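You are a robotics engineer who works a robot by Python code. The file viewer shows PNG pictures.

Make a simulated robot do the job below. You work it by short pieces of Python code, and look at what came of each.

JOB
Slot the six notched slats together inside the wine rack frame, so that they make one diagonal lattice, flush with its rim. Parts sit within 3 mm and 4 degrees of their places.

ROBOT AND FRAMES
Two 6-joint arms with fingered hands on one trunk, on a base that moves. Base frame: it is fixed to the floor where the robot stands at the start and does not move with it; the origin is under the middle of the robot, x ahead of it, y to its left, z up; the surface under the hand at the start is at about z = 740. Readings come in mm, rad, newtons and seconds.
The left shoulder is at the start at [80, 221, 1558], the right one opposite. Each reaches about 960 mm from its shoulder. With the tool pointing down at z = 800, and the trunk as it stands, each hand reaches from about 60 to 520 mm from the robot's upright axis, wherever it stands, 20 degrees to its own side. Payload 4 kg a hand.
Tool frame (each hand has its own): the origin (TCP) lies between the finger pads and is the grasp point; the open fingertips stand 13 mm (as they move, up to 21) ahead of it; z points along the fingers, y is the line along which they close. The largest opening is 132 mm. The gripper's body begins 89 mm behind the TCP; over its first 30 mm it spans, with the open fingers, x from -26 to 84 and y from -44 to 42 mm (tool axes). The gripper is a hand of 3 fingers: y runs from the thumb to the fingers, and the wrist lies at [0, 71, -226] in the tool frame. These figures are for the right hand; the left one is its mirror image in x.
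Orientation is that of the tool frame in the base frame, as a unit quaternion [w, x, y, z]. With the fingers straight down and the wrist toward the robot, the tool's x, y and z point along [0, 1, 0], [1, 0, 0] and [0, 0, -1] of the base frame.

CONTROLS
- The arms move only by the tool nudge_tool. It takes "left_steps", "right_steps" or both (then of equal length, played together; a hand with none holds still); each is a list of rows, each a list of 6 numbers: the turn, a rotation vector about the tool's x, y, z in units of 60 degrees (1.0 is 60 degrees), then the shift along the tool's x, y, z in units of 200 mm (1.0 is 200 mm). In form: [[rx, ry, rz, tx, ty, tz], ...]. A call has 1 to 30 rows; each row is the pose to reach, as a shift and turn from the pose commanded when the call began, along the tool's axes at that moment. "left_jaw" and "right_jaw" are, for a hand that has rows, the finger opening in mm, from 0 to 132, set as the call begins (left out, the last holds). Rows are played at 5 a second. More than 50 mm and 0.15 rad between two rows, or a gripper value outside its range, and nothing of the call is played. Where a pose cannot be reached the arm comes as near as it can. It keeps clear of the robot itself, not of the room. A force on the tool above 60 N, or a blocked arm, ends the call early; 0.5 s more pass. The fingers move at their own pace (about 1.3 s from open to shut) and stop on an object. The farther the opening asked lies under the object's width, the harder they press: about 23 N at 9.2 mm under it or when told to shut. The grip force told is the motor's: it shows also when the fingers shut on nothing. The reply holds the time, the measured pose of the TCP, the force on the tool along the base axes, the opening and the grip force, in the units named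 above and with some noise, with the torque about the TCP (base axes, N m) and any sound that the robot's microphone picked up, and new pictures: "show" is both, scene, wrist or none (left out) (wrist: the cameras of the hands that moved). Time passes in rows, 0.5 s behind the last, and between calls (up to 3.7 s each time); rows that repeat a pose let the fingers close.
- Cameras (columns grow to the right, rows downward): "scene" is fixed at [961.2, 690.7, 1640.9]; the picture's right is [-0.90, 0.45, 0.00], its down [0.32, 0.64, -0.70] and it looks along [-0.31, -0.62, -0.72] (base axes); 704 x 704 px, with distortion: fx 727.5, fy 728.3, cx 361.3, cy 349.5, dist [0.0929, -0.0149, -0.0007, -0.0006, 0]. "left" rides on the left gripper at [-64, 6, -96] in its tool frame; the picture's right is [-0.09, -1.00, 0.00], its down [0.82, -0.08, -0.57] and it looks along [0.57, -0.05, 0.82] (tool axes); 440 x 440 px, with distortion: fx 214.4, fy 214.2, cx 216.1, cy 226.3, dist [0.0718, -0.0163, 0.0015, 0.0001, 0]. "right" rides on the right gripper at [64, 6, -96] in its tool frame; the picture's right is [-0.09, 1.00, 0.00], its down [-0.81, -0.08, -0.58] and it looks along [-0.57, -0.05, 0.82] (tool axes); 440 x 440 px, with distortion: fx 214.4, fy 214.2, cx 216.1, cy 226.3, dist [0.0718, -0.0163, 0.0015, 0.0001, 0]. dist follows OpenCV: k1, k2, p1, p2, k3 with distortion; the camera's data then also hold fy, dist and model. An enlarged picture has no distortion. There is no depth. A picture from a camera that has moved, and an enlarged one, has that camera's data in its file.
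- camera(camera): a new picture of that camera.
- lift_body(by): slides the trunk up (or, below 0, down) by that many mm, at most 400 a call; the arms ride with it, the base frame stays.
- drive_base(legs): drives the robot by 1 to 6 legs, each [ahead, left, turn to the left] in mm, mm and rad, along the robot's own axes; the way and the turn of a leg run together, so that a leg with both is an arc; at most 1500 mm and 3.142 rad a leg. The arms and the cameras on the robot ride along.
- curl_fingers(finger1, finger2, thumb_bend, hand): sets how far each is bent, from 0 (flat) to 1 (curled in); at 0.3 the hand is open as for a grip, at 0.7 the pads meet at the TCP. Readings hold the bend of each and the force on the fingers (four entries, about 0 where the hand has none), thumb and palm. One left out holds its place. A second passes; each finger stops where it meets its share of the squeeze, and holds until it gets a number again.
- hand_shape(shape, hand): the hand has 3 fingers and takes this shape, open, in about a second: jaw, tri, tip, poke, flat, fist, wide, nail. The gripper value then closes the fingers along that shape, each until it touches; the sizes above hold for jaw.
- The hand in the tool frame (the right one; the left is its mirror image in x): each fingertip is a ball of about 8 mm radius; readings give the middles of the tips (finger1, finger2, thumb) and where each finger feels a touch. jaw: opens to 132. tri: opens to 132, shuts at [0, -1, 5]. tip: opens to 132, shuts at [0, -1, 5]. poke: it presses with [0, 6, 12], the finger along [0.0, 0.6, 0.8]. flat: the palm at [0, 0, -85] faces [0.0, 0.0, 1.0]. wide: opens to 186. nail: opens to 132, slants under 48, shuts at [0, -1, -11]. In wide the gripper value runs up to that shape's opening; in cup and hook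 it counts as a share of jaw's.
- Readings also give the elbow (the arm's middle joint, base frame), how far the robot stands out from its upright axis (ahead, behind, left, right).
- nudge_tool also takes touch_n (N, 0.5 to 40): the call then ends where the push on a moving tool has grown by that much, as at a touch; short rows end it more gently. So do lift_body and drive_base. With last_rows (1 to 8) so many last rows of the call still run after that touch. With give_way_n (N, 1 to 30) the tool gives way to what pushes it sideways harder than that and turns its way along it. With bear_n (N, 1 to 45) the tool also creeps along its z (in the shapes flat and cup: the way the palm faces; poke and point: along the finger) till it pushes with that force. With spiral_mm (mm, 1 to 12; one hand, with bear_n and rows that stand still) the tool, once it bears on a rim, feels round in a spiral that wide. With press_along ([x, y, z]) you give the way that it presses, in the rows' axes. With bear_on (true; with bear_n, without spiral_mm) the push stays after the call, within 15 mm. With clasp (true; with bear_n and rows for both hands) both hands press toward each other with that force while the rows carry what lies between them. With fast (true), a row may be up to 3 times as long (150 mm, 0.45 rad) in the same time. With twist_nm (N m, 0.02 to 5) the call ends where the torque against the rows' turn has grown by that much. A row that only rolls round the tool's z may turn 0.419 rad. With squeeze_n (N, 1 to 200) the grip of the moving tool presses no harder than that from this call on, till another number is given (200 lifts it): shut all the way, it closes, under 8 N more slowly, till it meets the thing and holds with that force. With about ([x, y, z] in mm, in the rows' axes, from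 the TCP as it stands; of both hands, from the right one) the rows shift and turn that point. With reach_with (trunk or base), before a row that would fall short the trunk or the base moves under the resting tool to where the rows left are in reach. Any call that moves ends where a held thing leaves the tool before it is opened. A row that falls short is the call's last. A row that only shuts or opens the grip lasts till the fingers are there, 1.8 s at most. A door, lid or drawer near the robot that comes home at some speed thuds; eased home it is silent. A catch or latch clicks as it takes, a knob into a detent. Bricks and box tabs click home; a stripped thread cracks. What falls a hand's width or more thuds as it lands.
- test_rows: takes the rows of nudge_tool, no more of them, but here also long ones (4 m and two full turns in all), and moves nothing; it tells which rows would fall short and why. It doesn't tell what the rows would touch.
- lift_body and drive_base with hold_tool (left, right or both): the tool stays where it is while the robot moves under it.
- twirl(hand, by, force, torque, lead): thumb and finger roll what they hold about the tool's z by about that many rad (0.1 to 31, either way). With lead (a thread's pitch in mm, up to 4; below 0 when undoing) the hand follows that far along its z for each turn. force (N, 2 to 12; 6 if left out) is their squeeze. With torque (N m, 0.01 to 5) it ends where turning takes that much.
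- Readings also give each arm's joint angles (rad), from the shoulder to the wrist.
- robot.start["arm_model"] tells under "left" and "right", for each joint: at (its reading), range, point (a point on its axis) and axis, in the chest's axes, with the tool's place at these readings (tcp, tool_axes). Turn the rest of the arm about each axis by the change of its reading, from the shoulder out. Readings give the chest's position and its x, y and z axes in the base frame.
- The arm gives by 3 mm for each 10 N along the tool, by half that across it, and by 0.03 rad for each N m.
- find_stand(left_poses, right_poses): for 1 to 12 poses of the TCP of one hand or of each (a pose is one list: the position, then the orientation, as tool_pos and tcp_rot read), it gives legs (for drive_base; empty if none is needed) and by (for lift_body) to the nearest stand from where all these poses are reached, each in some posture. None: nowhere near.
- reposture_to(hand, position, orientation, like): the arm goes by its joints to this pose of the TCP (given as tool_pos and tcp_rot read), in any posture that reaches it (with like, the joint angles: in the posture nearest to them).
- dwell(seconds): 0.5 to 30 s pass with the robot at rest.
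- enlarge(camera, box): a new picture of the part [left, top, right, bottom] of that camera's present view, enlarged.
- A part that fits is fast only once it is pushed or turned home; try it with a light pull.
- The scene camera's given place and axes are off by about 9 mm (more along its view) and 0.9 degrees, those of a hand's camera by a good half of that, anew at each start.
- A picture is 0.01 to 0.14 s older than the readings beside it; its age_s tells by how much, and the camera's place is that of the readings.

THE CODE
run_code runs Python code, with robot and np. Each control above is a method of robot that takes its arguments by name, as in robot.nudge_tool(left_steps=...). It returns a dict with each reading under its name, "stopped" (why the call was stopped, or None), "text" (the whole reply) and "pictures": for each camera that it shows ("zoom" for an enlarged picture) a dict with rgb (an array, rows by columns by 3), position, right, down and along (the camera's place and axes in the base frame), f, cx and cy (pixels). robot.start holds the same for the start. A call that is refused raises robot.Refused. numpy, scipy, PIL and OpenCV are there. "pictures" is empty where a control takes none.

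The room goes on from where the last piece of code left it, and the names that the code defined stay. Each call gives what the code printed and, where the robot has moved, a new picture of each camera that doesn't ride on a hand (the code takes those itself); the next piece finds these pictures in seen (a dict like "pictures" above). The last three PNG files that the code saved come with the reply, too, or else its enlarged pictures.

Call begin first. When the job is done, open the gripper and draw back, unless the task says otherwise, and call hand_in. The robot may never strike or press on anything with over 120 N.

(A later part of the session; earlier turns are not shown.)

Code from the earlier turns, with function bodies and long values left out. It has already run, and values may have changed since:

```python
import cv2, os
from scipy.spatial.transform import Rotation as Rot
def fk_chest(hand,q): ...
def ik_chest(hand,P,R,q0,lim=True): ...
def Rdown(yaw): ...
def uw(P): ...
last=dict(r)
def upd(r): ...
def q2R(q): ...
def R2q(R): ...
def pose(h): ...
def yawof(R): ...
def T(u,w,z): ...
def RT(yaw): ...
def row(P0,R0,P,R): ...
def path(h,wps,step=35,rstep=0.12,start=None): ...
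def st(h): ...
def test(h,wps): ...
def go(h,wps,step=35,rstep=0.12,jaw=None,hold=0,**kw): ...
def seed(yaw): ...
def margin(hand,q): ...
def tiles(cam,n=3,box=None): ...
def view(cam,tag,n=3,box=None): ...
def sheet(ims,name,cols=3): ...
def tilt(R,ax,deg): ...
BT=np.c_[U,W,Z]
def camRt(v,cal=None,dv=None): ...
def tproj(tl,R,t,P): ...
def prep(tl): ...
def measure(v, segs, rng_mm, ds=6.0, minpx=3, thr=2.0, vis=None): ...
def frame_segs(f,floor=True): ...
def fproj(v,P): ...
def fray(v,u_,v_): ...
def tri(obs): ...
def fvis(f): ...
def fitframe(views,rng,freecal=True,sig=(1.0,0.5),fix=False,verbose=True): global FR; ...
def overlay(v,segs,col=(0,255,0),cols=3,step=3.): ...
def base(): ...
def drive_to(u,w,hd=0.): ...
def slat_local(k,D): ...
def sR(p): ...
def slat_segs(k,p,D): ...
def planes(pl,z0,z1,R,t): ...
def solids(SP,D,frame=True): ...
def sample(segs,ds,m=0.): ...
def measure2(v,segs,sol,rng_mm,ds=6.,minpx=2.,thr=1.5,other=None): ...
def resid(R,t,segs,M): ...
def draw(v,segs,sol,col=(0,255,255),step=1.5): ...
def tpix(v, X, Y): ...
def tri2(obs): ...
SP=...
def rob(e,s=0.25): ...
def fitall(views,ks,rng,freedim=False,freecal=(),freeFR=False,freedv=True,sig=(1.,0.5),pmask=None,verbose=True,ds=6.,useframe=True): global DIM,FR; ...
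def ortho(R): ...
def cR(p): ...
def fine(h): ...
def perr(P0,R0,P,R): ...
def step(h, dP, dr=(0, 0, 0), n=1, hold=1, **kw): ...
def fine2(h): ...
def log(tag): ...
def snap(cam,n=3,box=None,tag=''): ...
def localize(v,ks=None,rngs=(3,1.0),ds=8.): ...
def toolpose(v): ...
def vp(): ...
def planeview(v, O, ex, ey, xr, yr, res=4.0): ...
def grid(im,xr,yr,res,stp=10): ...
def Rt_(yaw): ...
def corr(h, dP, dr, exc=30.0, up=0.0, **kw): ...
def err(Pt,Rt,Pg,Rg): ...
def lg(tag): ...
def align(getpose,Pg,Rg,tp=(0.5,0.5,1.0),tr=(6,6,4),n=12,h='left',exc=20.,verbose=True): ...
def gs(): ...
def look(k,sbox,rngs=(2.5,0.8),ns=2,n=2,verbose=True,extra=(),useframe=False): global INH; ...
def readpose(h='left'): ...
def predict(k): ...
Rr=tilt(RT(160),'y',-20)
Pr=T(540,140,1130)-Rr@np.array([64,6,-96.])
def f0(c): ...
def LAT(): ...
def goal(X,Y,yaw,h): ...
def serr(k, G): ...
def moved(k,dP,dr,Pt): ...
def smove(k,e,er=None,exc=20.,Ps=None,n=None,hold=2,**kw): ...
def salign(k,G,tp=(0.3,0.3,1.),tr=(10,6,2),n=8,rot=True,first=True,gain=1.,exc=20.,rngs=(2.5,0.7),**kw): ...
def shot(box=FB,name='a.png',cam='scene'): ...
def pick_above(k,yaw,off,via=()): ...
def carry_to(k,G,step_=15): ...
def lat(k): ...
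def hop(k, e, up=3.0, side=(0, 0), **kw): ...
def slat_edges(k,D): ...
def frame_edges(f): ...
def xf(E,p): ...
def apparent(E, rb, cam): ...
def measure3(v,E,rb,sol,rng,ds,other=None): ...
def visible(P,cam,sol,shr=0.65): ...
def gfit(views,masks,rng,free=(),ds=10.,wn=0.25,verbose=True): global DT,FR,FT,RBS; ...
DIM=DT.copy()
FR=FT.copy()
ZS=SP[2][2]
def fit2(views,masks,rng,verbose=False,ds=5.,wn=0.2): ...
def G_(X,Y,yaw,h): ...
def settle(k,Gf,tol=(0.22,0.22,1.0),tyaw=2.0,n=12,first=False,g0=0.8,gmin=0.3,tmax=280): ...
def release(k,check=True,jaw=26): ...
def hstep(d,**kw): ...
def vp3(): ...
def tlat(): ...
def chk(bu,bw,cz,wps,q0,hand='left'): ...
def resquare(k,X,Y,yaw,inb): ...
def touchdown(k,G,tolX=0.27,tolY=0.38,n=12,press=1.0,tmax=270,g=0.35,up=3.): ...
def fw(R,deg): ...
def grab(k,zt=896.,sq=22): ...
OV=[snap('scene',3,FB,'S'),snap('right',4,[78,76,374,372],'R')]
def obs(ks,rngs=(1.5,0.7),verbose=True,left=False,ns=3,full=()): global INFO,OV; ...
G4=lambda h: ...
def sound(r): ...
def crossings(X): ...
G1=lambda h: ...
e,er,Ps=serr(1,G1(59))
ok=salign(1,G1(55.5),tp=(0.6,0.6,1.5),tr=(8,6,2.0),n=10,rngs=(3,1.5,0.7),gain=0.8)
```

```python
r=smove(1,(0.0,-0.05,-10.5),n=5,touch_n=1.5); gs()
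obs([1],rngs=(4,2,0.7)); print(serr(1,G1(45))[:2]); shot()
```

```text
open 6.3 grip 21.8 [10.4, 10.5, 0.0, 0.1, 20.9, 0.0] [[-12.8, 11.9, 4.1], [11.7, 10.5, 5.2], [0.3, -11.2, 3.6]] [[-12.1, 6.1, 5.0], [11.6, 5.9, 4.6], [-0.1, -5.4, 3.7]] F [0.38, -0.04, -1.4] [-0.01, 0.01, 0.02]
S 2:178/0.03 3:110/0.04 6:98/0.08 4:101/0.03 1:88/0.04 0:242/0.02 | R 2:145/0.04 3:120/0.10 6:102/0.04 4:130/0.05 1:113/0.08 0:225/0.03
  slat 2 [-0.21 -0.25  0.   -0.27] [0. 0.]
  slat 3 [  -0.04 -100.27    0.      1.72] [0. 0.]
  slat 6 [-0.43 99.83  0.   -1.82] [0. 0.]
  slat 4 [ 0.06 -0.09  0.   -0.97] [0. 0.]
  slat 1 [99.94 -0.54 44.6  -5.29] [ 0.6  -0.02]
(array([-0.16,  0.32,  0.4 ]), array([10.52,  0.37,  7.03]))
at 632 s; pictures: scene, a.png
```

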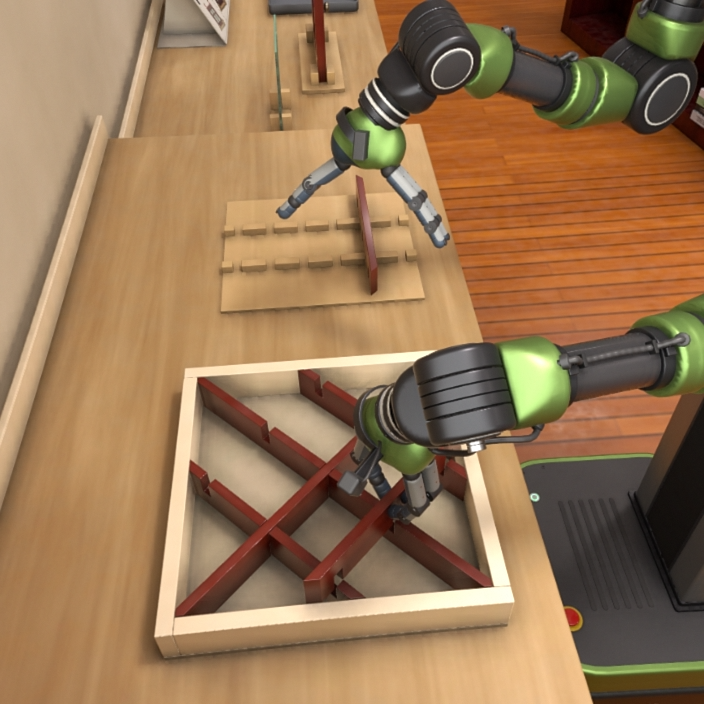

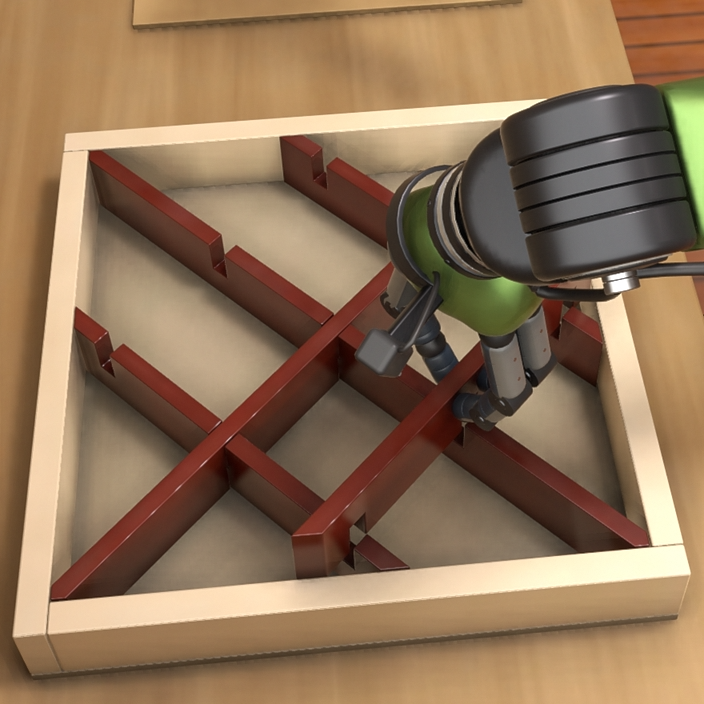

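```python
def sturn(k,e,er,**kw):
    Pt=uw(np.array(last['left_tool_pos'])); Ps=serr(k,G_(0,0,0,0))[2]; er=LAT()@np.array(er,float); dP=LAT()@np.array(e,float)-np.cross(er*1e-3,Ps-Pt)
    r=step('left',dP,er,hold=3,**kw); moved(k,dP,er,Pt); return r
for i in range(4):
    e,er,_=serr(1,G1(44))
    print(i,e,er)
    if abs(er[2])<2.8 and abs(er[0])<6.5 and np.abs(e[:2]).max()<0.7: break
    sturn(1,e*[0.5,0.5,0],er*[0.6,0,0.6]*(np.abs(er)>[5,99,2.8]))
    obs([1],rngs=(3,1.5,0.7),verbose=False)
print(serr(1,G1(44))[:2],INFO); crossings(100); shot()
```

```text
0 [-0.16  0.32 -0.6 ] [10.52  0.37  7.03]
1 [ 0.54  0.53 -0.43] [ 1.51 -5.36  1.44]
(array([ 0.54,  0.53, -0.43]), array([ 1.51, -5.36,  1.44])) ['S 2:176/0.03 3:111/0.02 6:100/0.08 4:107/0.03 1:90/0.08 0:245/0.02', 'R 2:143/0.05 3:118/0.12 6:107/0.04 4:131/0.06 1:107/0.07 0:227/0.03']
  at X=100: slat 3 notch X -0.04  Y -0.16
  at X=100: slat 2 notch X -0.20  Y -0.28
  at X=100: slat 6 notch X -0.42  Y -0.34
at 633 s; pictures: scene, a.png
```

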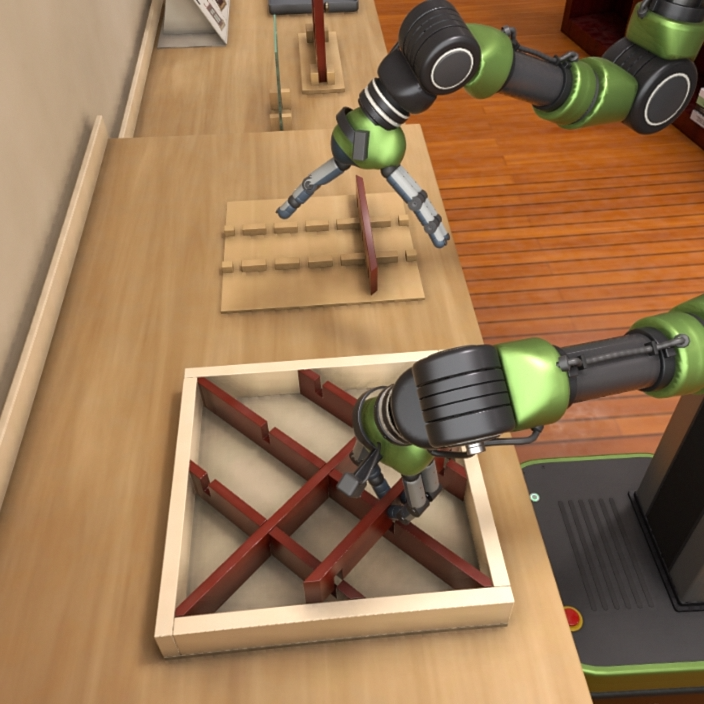

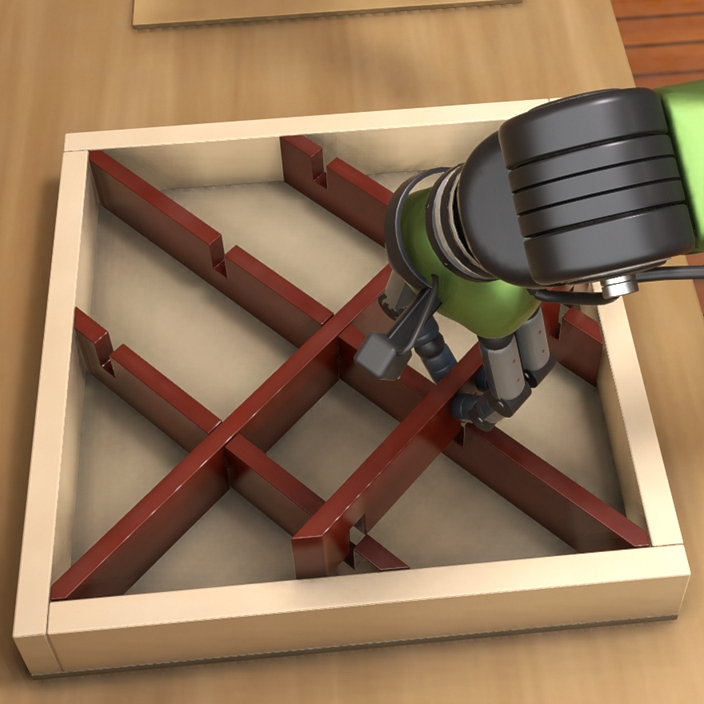

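```python
G1=lambda h: G_(99.78,-0.25,90+0.1,h)
r=smove(1,(0.35,0.35,-17),n=9,touch_n=2); gs()
if not r['stopped']:
    ok=settle(1,lambda:G1(27),tol=(0.3,0.3,1.3),tyaw=3,first=True,n=8,tmax=220,g0=0.6); print(ok); crossings(100)
shot()
```

```text
open 6.3 grip 21.8 [10.4, 10.5, 0.0, 0.0, 20.9, 0.0] [[-12.8, 11.9, 4.1], [11.7, 10.5, 5.2], [0.3, -11.2, 3.6]] [[-12.6, 5.9, 5.3], [11.0, 6.0, 4.3], [0.5, -5.2, 3.8]] F [0.14, -0.17, -0.55] [0.0, -0.02, -0.01]
  0 e [ 1.28 -0.45 -1.48] er [ 3.95 -1.2   1.92]
  1 e [-0.42 -0.01  0.61] er [ 3.86 -1.35  1.28]
  2 e [-0.43  0.1   0.67] er [ 3.96 -1.66  1.38]
  3 e [-0.5   0.15 -0.07] er [ 3.73 -1.42  1.32]
  4 e [-0.3   0.04  0.1 ] er [ 4.12 -1.73  1.48]
  5 e [-0.05 -0.34  0.24] er [ 4.08 -1.73  1.46]
  6 e [-0.44 -0.46  0.21] er [ 4.66 -9.4  -1.91]
  7 e [-0.49 -0.48  0.21] er [  4.81 -10.95  -2.7 ]
  8 e [-0.73  0.51 -0.26] er [ 2.1  -5.22  5.72]
False
  at X=100: slat 3 notch X -0.06  Y -0.10
  at X=100: slat 2 notch X 0.28  Y -0.22
  at X=100: slat 6 notch X 0.22  Y -0.41
at 642 s; pictures: scene, a.png
```

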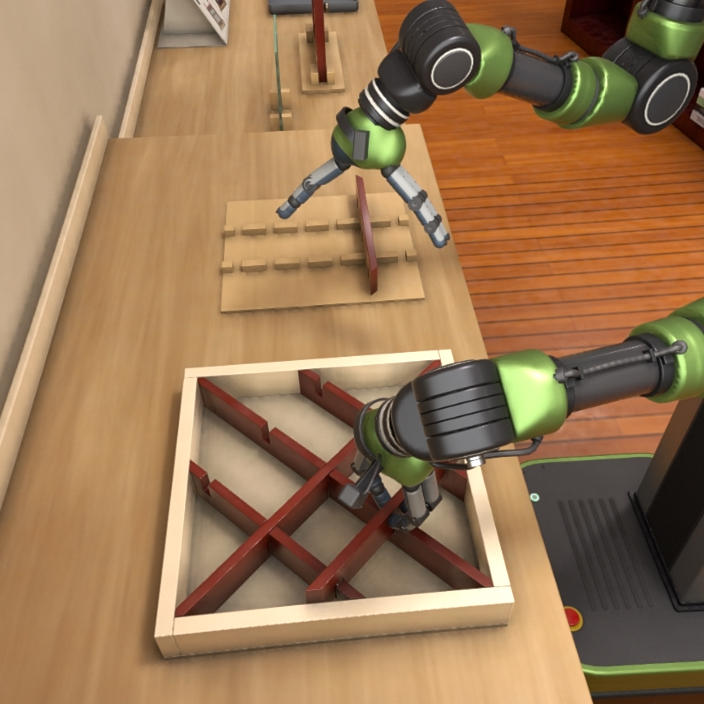

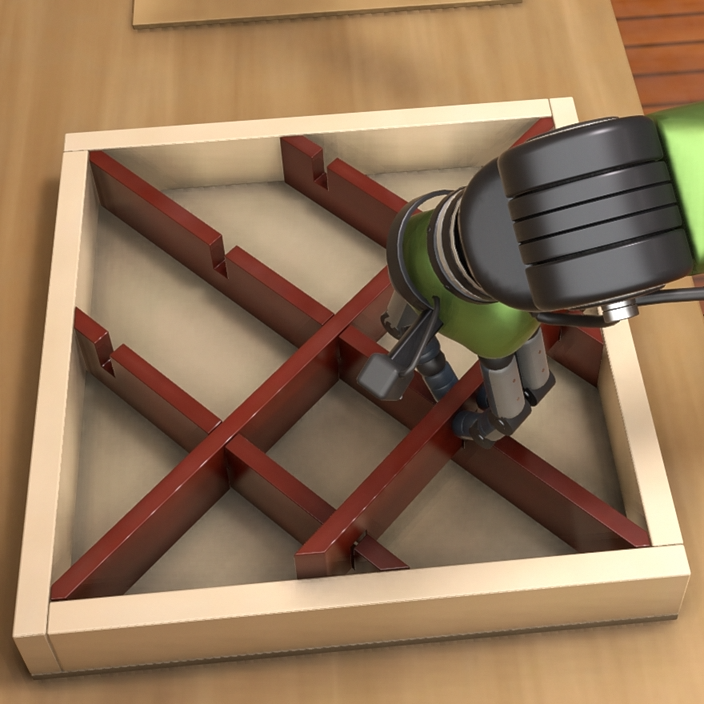

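```python
def misfit(k,X0):
    # offsets (lower minus upper) at the three crossings, at the height of the upper slat's foot and notch floor
    Rs=LAT().T@sR(SP[k]); o=LAT().T@(SP[k][:3]-np.array([FR[0],FR[1],ZS])); out=[]
    for j,Y0 in ((3,-100),(2,0),(6,100)):
        l=lat(j); sx=Y0*np.sign(Rs[1,0]); a=o+Rs@np.array([sx,0,-25.]); b=o+Rs@np.array([sx,0,-49.3])
        out.append((l[0]+X0-l[3]*1e-3*0-a[0], l[1]+l[3]*1e-3*X0-b[1]))
    return np.array(out)
def mesh(k,X0,hend=22.2,n=5):
    for i in range(n):
        m=misfit(k,X0); c=(m.max(0)+m.min(0))/2; dyaw=-(m[2,0]-m[0,0])/200*1e3; h=lat(k)[2]
        print(i,'h %.1f'%h,'dX',m[:,0],'dY',m[:,1],'dyaw %.1f'%dyaw)
        if h<23.8: return True
        if h<26 or np.abs(c).max()>0.5 or abs(dyaw)>3.5:
            sturn(k,(c[0]*0.6,c[1]*0.6,27.2-h),(0,0,dyaw*0.5 if abs(dyaw)>3.5 else 0))
        else:
            smove(k,(c[0]*0.4,c[1]*0.4,hend-h),n=3,touch_n=2); gs()
        obs([k],rngs=(3.5,1.5,0.7),verbose=False)
    m=misfit(k,X0); print('end h %.1f'%lat(k)[2],'dX',m[:,0],'dY',m[:,1])
    return lat(k)[2]<23.8
ok=mesh(1,100,n=8); print(ok); shot()
```

```text
0 h 27.3 dX [-0.3  -0.36 -0.81] dY [0.65 0.54 0.35] dyaw 2.6
1 h 27.2 dX [-0.48 -0.12 -0.15] dY [0.4  0.28 0.23] dyaw -1.6
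open 6.3 grip 21.4 [10.1, 10.1, 0.0, 0.0, 21.1, 0.0] [[-12.8, 11.9, 4.1], [11.7, 10.5, 5.2], [0.3, -11.2, 3.6]] [[-12.3, 5.8, 5.1], [11.0, 5.2, 4.8], [-0.3, -5.7, 4.0]] F [0.88, -0.41, -0.32] [0.0, 0.02, 0.02]
2 h 21.9 dX [-0.55 -0.05  0.05] dY [-0.94 -1.07 -1.13] dyaw -3.0
True
at 644 s; pictures: scene, a.png
```

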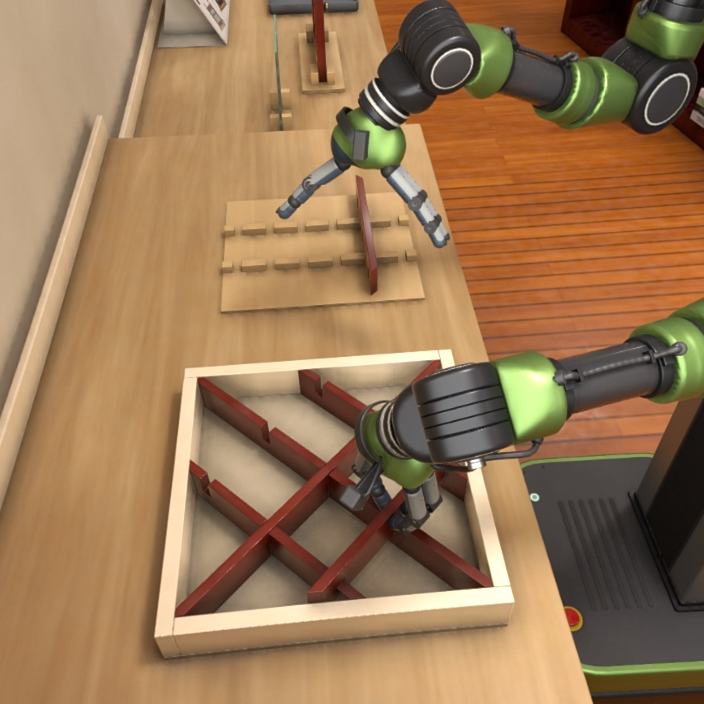

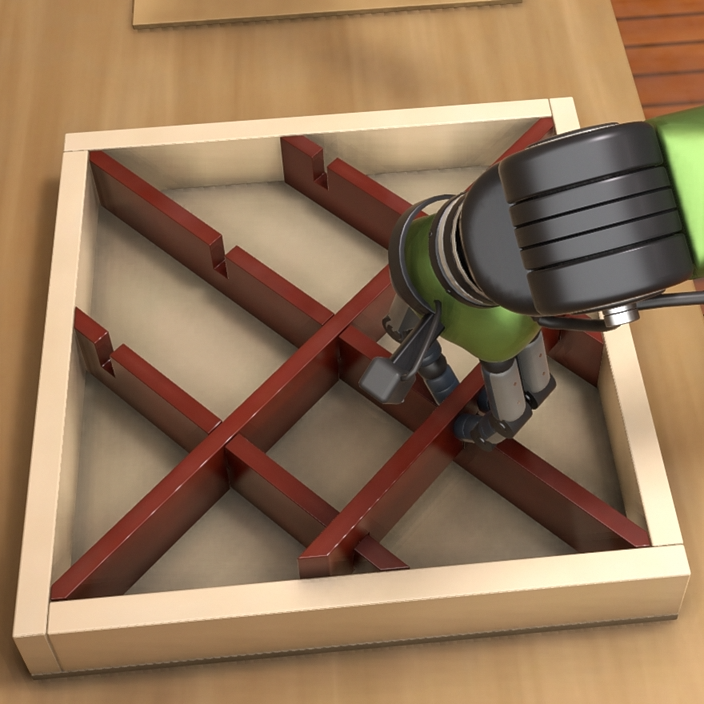

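```python
smove(1,(-0.1,-0.9,0.2),hold=3); gs()
obs([1],rngs=(2,0.7),full=(2,3,6)); print(misfit(1,100).T)
if lat(1)[2]<24:
    for sq in (8,2): step('left',(0,0,0),hold=4,left_jaw=0,squeeze_n=sq)
    r=step('left',(0,0,0),hold=8,left_jaw=16); gs(); print(sound(r))
shot()
```

```text
open 6.3 grip 21.9 [10.3, 10.5, 0.1, 0.0, 20.8, 0.1] [[-12.8, 11.9, 4.1], [11.7, 10.5, 5.2], [0.3, -11.2, 3.6]] [[-11.1, 6.0, 4.1], [11.3, 5.7, 4.8], [-0.1, -6.7, 4.0]] F [-0.15, 0.13, -0.84] [-0.02, 0.02, 0.0]
S 2:167/0.01 3:108/0.04 6:103/0.04 4:126/0.03 1:66/0.04 0:247/0.02 | R 2:144/0.03 3:112/0.08 6:93/0.04 4:125/0.04 1:75/0.06 0:234/0.03
  slat 2 [ 0.27 -0.21 -0.03  0.34] [0.01 0.06]
  slat 3 [  -0.02 -100.24   -0.03    1.75] [0.01 0.04]
  slat 6 [ 0.18 99.87  0.06 -1.11] [-0.03 -0.05]
  slat 4 [ 0.08 -0.09  0.   -1.17] [0. 0.]
  slat 1 [100.18  -0.26  21.63   0.55] [0.19 0.22]
[[-0.35 -0.01 -0.04]
 [ 0.19  0.08  0.01]]
open 16.6 grip 0.1 [0.0, 0.0, 0.0, 0.1, 0.1, 0.1] [[-12.2, 17.8, 5.3], [12.5, 16.3, 5.3], [0.7, -16.9, 3.4]] [[-11.8, 6.4, 5.0], [10.4, 5.9, 5.9], [-1.4, -7.3, 5.5]] F [0.08, 0.0, -0.19] [-0.01, 0.02, -0.01]
[]
at 650 s; pictures: scene, a.png
```

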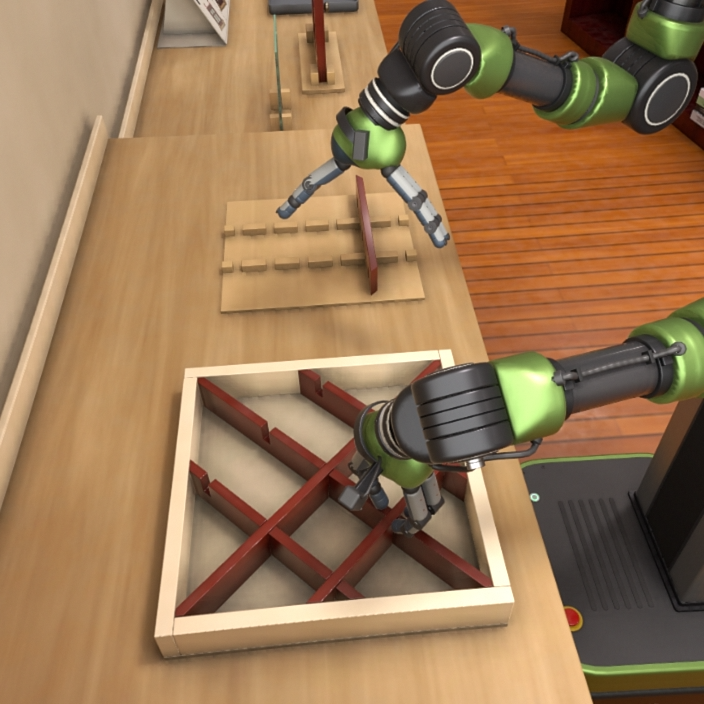

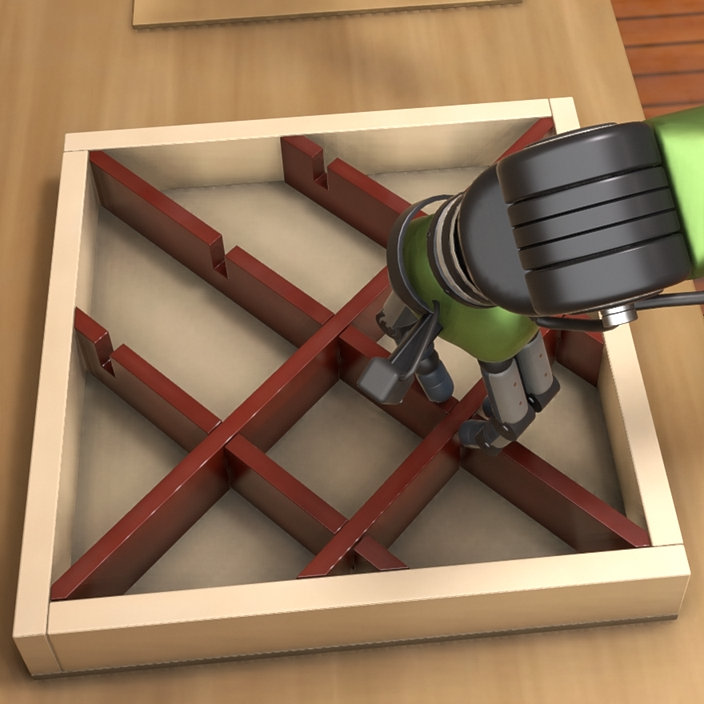

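```python
hstep((0,0,20),n=4,hold=0); go('left',[(T(590,520,1000),RT(135)),(T(600,470,1010),RT(110))],jaw=26,hold=2)
SP[1][2]=ZS; SP[1][4:]=0
obs([1],rngs=(2.5,1.2,0.7),full=(2,3,6,4)); crossings(-100)
PLACED=[2,3,6,4,1]
for j in PLACED: SP[j][2]=ZS; SP[j][4:]=0
b,hd=base(); RREL=(uw(pose('right')[0])-[b[0],b[1],last['chest position'][2]],pose('right')[1]); print(RREL[0])
wps=[(T(b[0]+480,b[1]-220,1080),RT(140)),(T(b[0]+400,b[1]-470,1080),RT(100))]
tx=test('right',wps); print(tx[:150])
if tx.startswith('every'): go('right',wps,hold=1); st('right')
wps=[((545,-26,z),Rt_(y)) for z,y in ((1000,90),(975,45),(965,20),(955,0),(930,0),(899,0))]
for bu,bw,cz in [(70,87,1580),(70,60,1580),(70,40,1580),(70,87,1565),(70,110,1565)]:
    print(bu,bw,cz,*chk(bu,bw,cz,wps,[-0.5,0.2,0,1.5,0.6,-1.4,2.3]))
shot()
```

```text
S 2:184/0.01 3:115/0.05 6:122/0.03 4:160/0.01 1:94/0.02 0:240/0.03 | R 2:159/0.04 3:112/0.07 6:102/0.06 4:128/0.09 1:80/0.07 0:241/0.02
  slat 2 [ 0.26 -0.22 -0.05  0.32] [0.01 0.05]
  slat 3 [  -0.01 -100.33   -0.02    0.17] [-0.01  0.05]
  slat 6 [ 0.19 99.89  0.03 -1.05] [-0.05 -0.08]
  slat 4 [ 0.01 -0.1  -0.09 -1.11] [-0.02 -0.06]
  slat 1 [99.58 -0.85  0.01 -2.51] [-0.01  0.22]
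  at X=-100: slat 3 notch X -0.01  Y -0.35
  at X=-100: slat 2 notch X 0.26  Y -0.25
  at X=-100: slat 6 notch X 0.19  Y -0.01
[ 531.82  -36.86 -466.9 ]
every row is in reach
right fingertips at the last pose, as now bent (base frame): [[352.0, -243.0, 1093.0], [375.0, -248.0, 1093.0], [323.0, -446.0, 
right uwz [ 445.93 -200.62 1080.2 ] yaw 100.0 zaxis [0.006, 0.002, -1.0] F [-1.22  0.38 -0.1 ] open 186.2 grip 0.2 q [ 0.51  0.02  0.    2.1  -0.51 -1.62 -2.42] stop: None
70 87 1580 ['0.72', '0.34', '0.18', '0.12', '-0.03', ' -- '] [-0.62  0.79  0.    0.21  0.38 -1.57  0.51]
70 60 1580 ['0.68', '0.29', '0.12', '0.05', '0.16', ' -- '] [-0.58  0.79  0.    0.21  0.36 -1.6   0.48]
70 40 1580 ['0.65', '0.26', '0.09', '0.01', '0.11', '0.01'] [-0.55  0.66  0.    0.46  0.35 -1.73  0.5 ]
70 87 1565 ['0.68', '0.30', '0.13', '0.06', '0.14', ' -- '] [-0.62  0.81  0.    0.21  0.38 -1.61  0.52]
70 110 1565 ['0.71', '0.34', '0.18', '0.12', '-0.11', ' -- '] [-0.65  0.82  0.    0.21  0.4  -1.58  0.54]
at 658 s; pictures: scene, a.png
```

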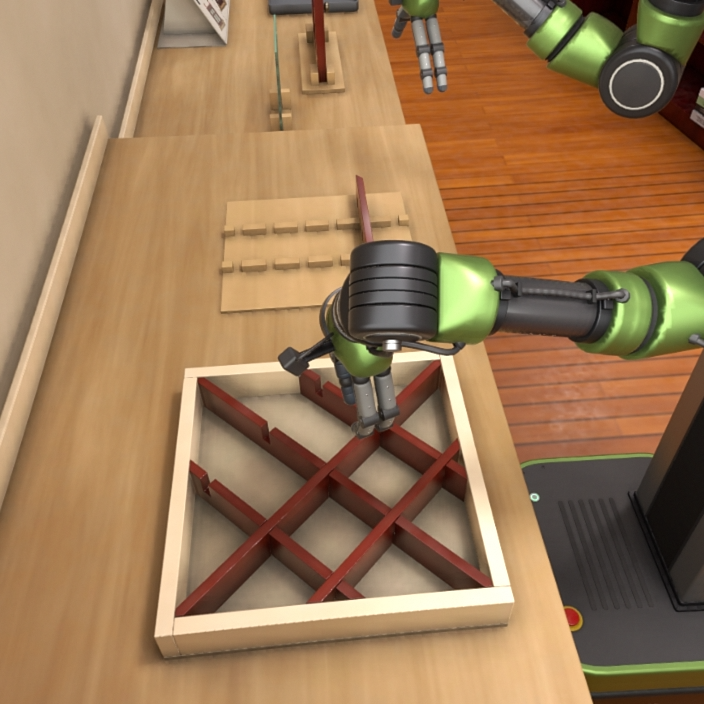

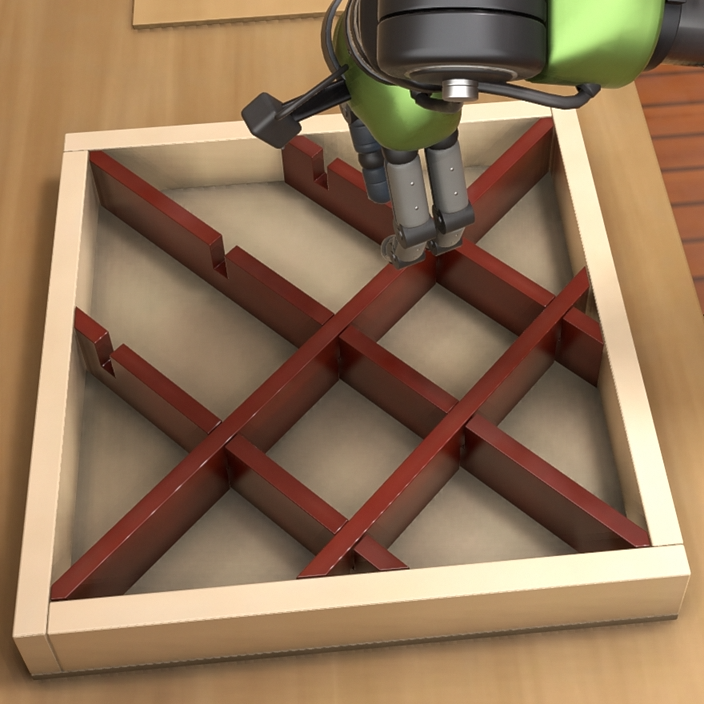

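```python
upd(robot.lift_body(by=35)); drive_to(72,45); b,hd=base(); cz=last['chest position'][2]; print(cz); st('left'); st('right')
via=[(T(570,120,1010),RT(80)),(T(550,0,965),RT(35)),(T(545,-26,945),RT(0)),(T(545,-26,931),RT(0))]
print(chk(b[0],b[1],cz,[(uw(P),BT.T@R) for P,R in via+[(T(545,-26,899),RT(0))]],last['left_joint angles']))
tx=test('left',via+[(T(545,-26,898),RT(0))]); print(tx[:150])
if tx.startswith('every'):
    go('left',via,step=25,rstep=0.1,jaw=26,hold=2); st('left')
    print(align(vp,np.array([SP[5][0]-0.3,SP[5][1],925.]),Rt_(0),tp=(0.7,1.0,1.5),tr=(7,7,5)))
    Pt,Rt,v=vp(); print(v['mad'],v['n'],v['dv'])
    sheet(draw(v,np.vstack([slat_segs(k,SP[k],DIM) for k in SP]),solids(SP,DIM)),'b.png',2)
shot([300,150,420,270])
```

```text
base (array([74.36, 46.62]), np.float64(0.006882466048795055)) None
1569.5
left uwz [ 624.46  256.04 1045.5 ] yaw 111.4 zaxis [0.0, 0.0, -1.0] F [-0.61 -1.2  -0.2 ] open 25.7 grip 0.0 q [ 0.12  0.19  0.    1.67  0.68 -1.64  1.94] stop: None
right uwz [ 485.14 -416.49 1112.7 ] yaw 101.4 zaxis [0.004, 0.001, -1.0] F [ 0.07 -0.72  0.4 ] open 186.2 grip 0.1 q [ 0.5   0.02  0.    2.1  -0.52 -1.61 -2.42] stop: None
(['0.29', '0.14', '0.01', '0.07', '0.13'], array([-0.57,  0.61,  0.  ,  0.58,  0.36, -1.8 ,  0.54]))
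every row is in reach
left fingertips at the last pose, as now bent (base frame): [[514.0, -239.0, 892.0], [523.0, -216.0, 892.0], [479.0, -212.0, 893
left uwz [543.24 -22.65 930.1 ] yaw 0.1 zaxis [-0.002, 0.004, -1.0] F [ 0.04  0.45 -0.2 ] open 25.7 grip 0.2 q [-0.57  0.51  0.    0.86  0.38 -1.96  0.6 ] stop: None
  0 [ 1.17 -3.2  -4.21] [-3.49 -1.43 -2.2 ]
  1 [-0.41  0.87 -0.72] [-3.42 -1.4  -1.81]
True
0.21425568934346018 215 [-0.19  0.61  0.35 -0.95  1.34  0.86]
at 668 s; pictures: scene, b.png, a.png
```

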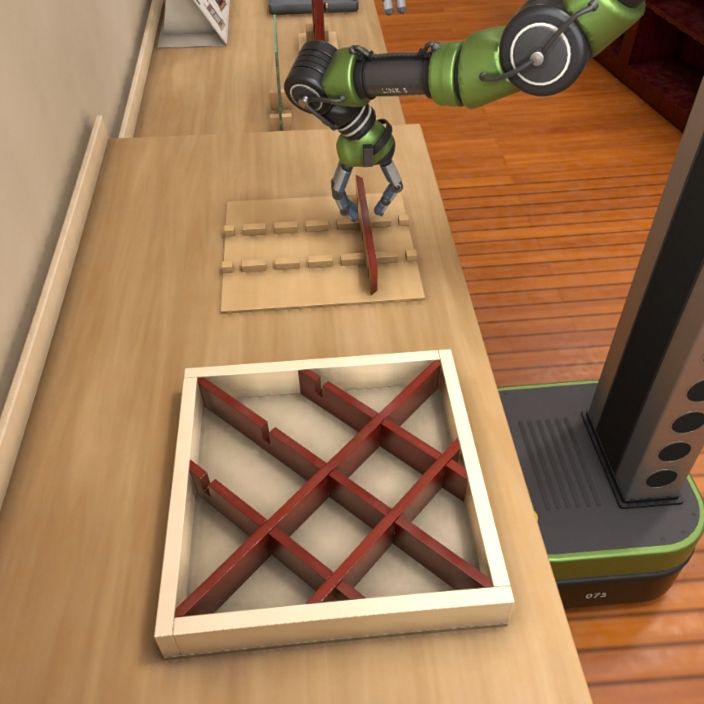

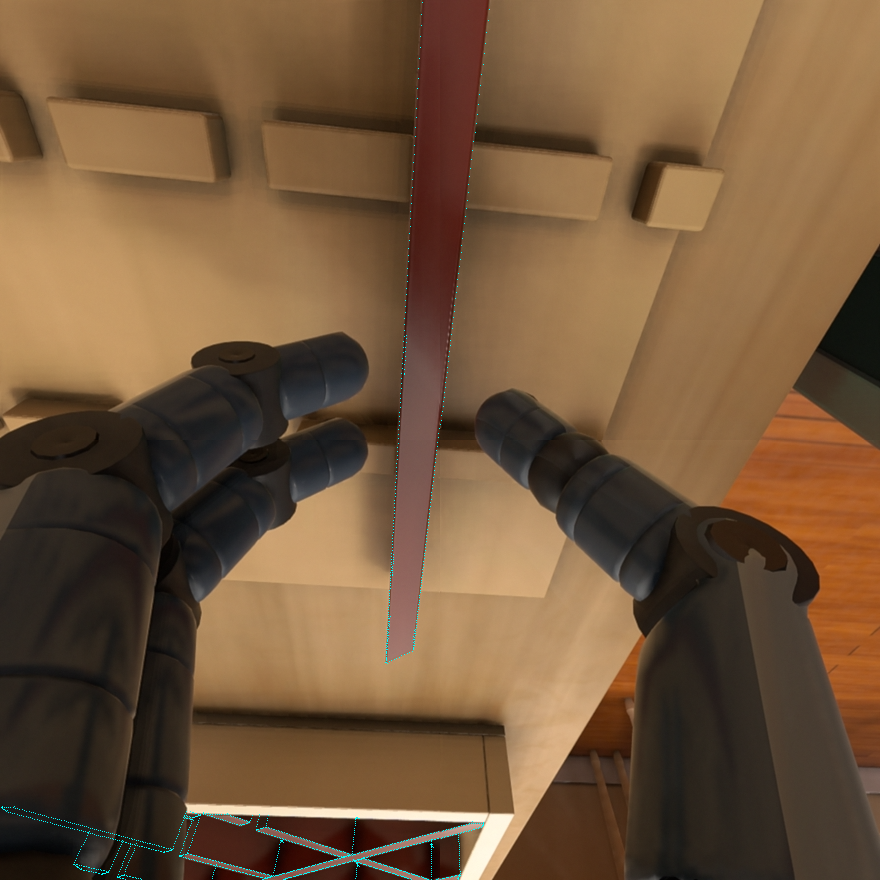

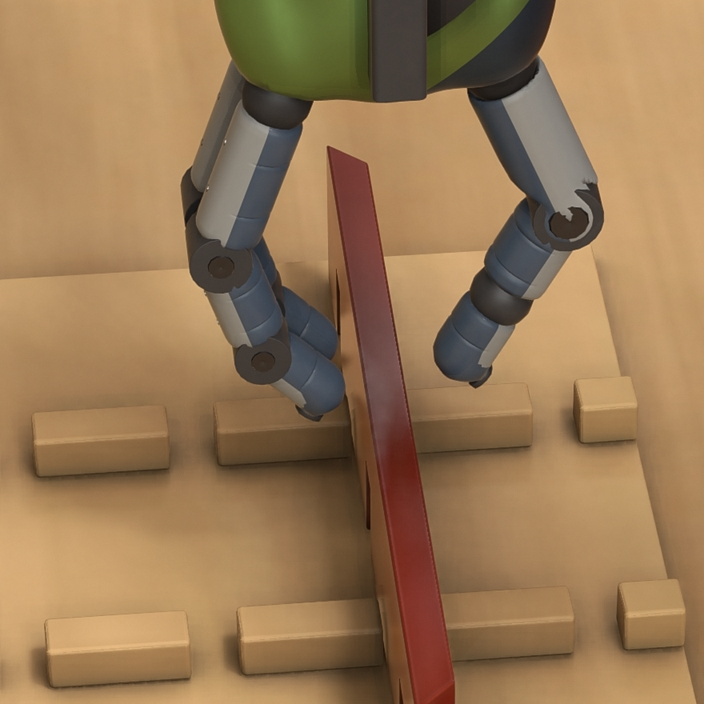

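```python
grab(5,zt=900.6)
if last['left_gripper_force']>15 and min(last['left_finger forces'][0],last['left_finger forces'][1])>5:
    step('left',(0,0,32),n=7,hold=3); gs(); st('left')
    INH=(np.array([0,0.7,-4.9]),Rot.from_euler('ZYX',[180,0,179.],degrees=True).as_matrix())
    via=[(T(548,-30,945),RT(12)),(T(550,-15,968),RT(40)),(T(570,80,1015),RT(85)),(T(620,230,1045),RT(135))]
    tx=test('left',via); print(tx[:150])
    if tx.startswith('every'): go('left',via,step=15,rstep=0.07,hold=1); st('left'); gs()
shot([150,100,520,470])
```

```text
at [546.3  -26.47 901.68] slat [545.26 -25.82 905.38]
at [545.77 -25.83 900.54] slat [545.26 -25.82 905.38]
open 8.1 grip 22.3 [11.2, 11.2, 0.1, 0.1, 21.5, 0.0] [[-12.2, 10.9, 4.9], [11.8, 12.5, 4.6], [0.3, -11.3, 3.2]] [[-12.3, 6.3, 5.6], [12.1, 5.8, 4.8], [-0.7, -5.1, 2.7]] F [0.5, -0.16, 0.2] [-0.01, -0.02, 0.0]
open 8.1 grip 22.4 [10.9, 10.9, 0.0, 0.0, 21.9, 0.1] [[-12.2, 10.9, 4.9], [11.9, 10.6, 5.6], [0.3, -11.3, 3.2]] [[-12.5, 5.4, 4.8], [11.6, 5.3, 5.4], [-0.6, -5.4, 3.3]] F [-0.05, -0.01, -0.66] [0.01, 0.04, 0.0]
left uwz [544.95 -27.03 932.1 ] yaw 0.1 zaxis [-0.002, 0.004, -1.0] F [ 0.62  0.35 -0.8 ] open 8.1 grip 22.4 q [-0.57  0.52  0.    0.85  0.38 -1.96  0.61] stop: None
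every row is in reach
left fingertips at the last pose, as now bent (base frame): [[668.0, 5.0, 1039.0], [646.0, -5.0, 1039.0], [666.0, -20.0, 1041.0]
left uwz [ 619.46  230.81 1044.7 ] yaw 134.9 zaxis [0.003, -0.001, -1.0] F [ 0.13  0.48 -1.2 ] open 7.2 grip 21.5 q [ 0.03  0.11  0.    1.78  0.5  -1.39  2.35] stop: None
open 7.2 grip 21.5 [10.1, 10.0, 0.0, 0.0, 19.9, 0.1] [[-12.2, 10.9, 4.9], [11.9, 10.6, 5.6], [0.3, -12.3, 3.9]] [[-12.7, 5.2, 5.2], [11.8, 4.2, 5.3], [-0.6, -7.1, 3.8]] F [-0.05, -0.01, -0.66] [0.0, 0.05, 0.0]
at 685 s; pictures: scene, a.png
```

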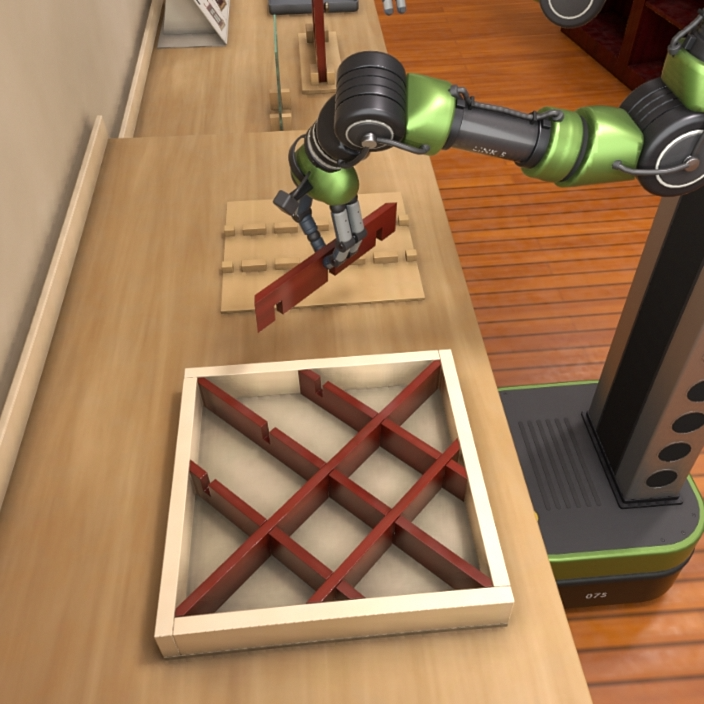

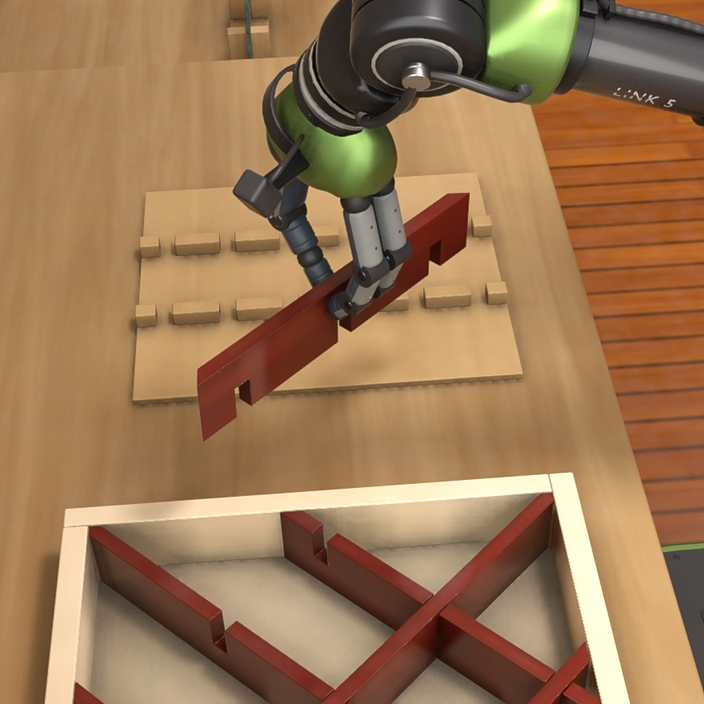

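```python
drive_to(45,245); upd(robot.lift_body(by=-33)); st('left')
wps=[(T(500,0,1080),RT(135)),(Pr,Rr)]; tx=test('right',wps); print(tx[:100])
if tx.startswith('every'):
    go('right',wps,hold=2); st('right')
    carry_to(5,G_(-99.85,-0.2,-90,75),step_=12); upd(robot.dwell(seconds=6))
    obs([5],rngs=(4,2,0.7),left=True); gs()
    sheet([cv2.resize(i,(440,440),interpolation=cv2.INTER_AREA) for i in draw(OV[0],slat_segs(5,SP[5],DIM),solids(SP,DIM),step=0.3)],'a.png',3)
```

```text
base (array([ 43.05, 241.63]), np.float64(0.013882466048795061)) None
left uwz [ 588.54  428.98 1011.3 ] yaw 135.0 zaxis [0.003, -0.008, -1.0] F [ 0.31 -0.52  0.  ] open 7.2 grip 22.2 q [ 0.03  0.11  0.    1.78  0.51 -1.39  2.35] stop: None
every row is in reach
right fingertips at the last pose, as now bent (base frame): [[534.0, 56.0, 10
right uwz [ 577.15  225.41 1063.8 ] yaw 160.0 zaxis [0.116, 0.322, -0.94] F [ 0.19  0.61 -0.5 ] open 186.2 grip 0.2 q [-0.4   0.07  0.    1.94 -0.26 -1.28 -2.28] stop: None
left uwz [712.75 403.68 977.3 ] yaw 135.0 zaxis [-0.011, 0.017, -1.0] F [-1.13  0.42 -1.  ] open 7.0 grip 22.2 q [-0.04  0.45  0.    1.2   0.48 -1.17  2.3 ] stop: None
S 2:163/0.02 3:107/0.04 6:125/0.04 4:169/0.03 1:94/0.07 5:132/0.08 0:221/0.03 | R 2:131/0.04 3:91/0.09 6:92/0.06 4:106/0.08 1:67/0.06 5:97/0.04 0:202/0.03 | L 2:102/0.06 3:8/0.16 6:26/0.08 4:67/0.06 1:16/0.04 5:54/0.02 0:59/0.04
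  slat 2 [ 0.3  -0.26  0.    0.31] [0. 0.]
  slat 3 [   0.   -100.38    0.      0.12] [0. 0.]
  slat 6 [ 0.22 99.84 -0.   -1.21] [0. 0.]
  slat 4 [ 0.09 -0.15  0.   -1.26] [0. 0.]
  slat 1 [99.74 -0.92  0.   -2.37] [0. 0.]
  slat 5 [-101.05   -1.23   76.34    2.31] [-0.26  0.42]
open 7.1 grip 22.1 [10.4, 10.9, 0.1, 0.0, 21.1, 0.0] [[-12.0, 11.3, 4.2], [11.9, 10.6, 5.6], [0.3, -12.3, 3.9]] [[-12.3, 4.7, 5.6], [11.8, 4.5, 4.5], [-0.1, -5.7, 4.5]] F [-0.11, -0.07, -0.73] [-0.04, 0.03, -0.01]
at 702 s; pictures: scene, a.png
```

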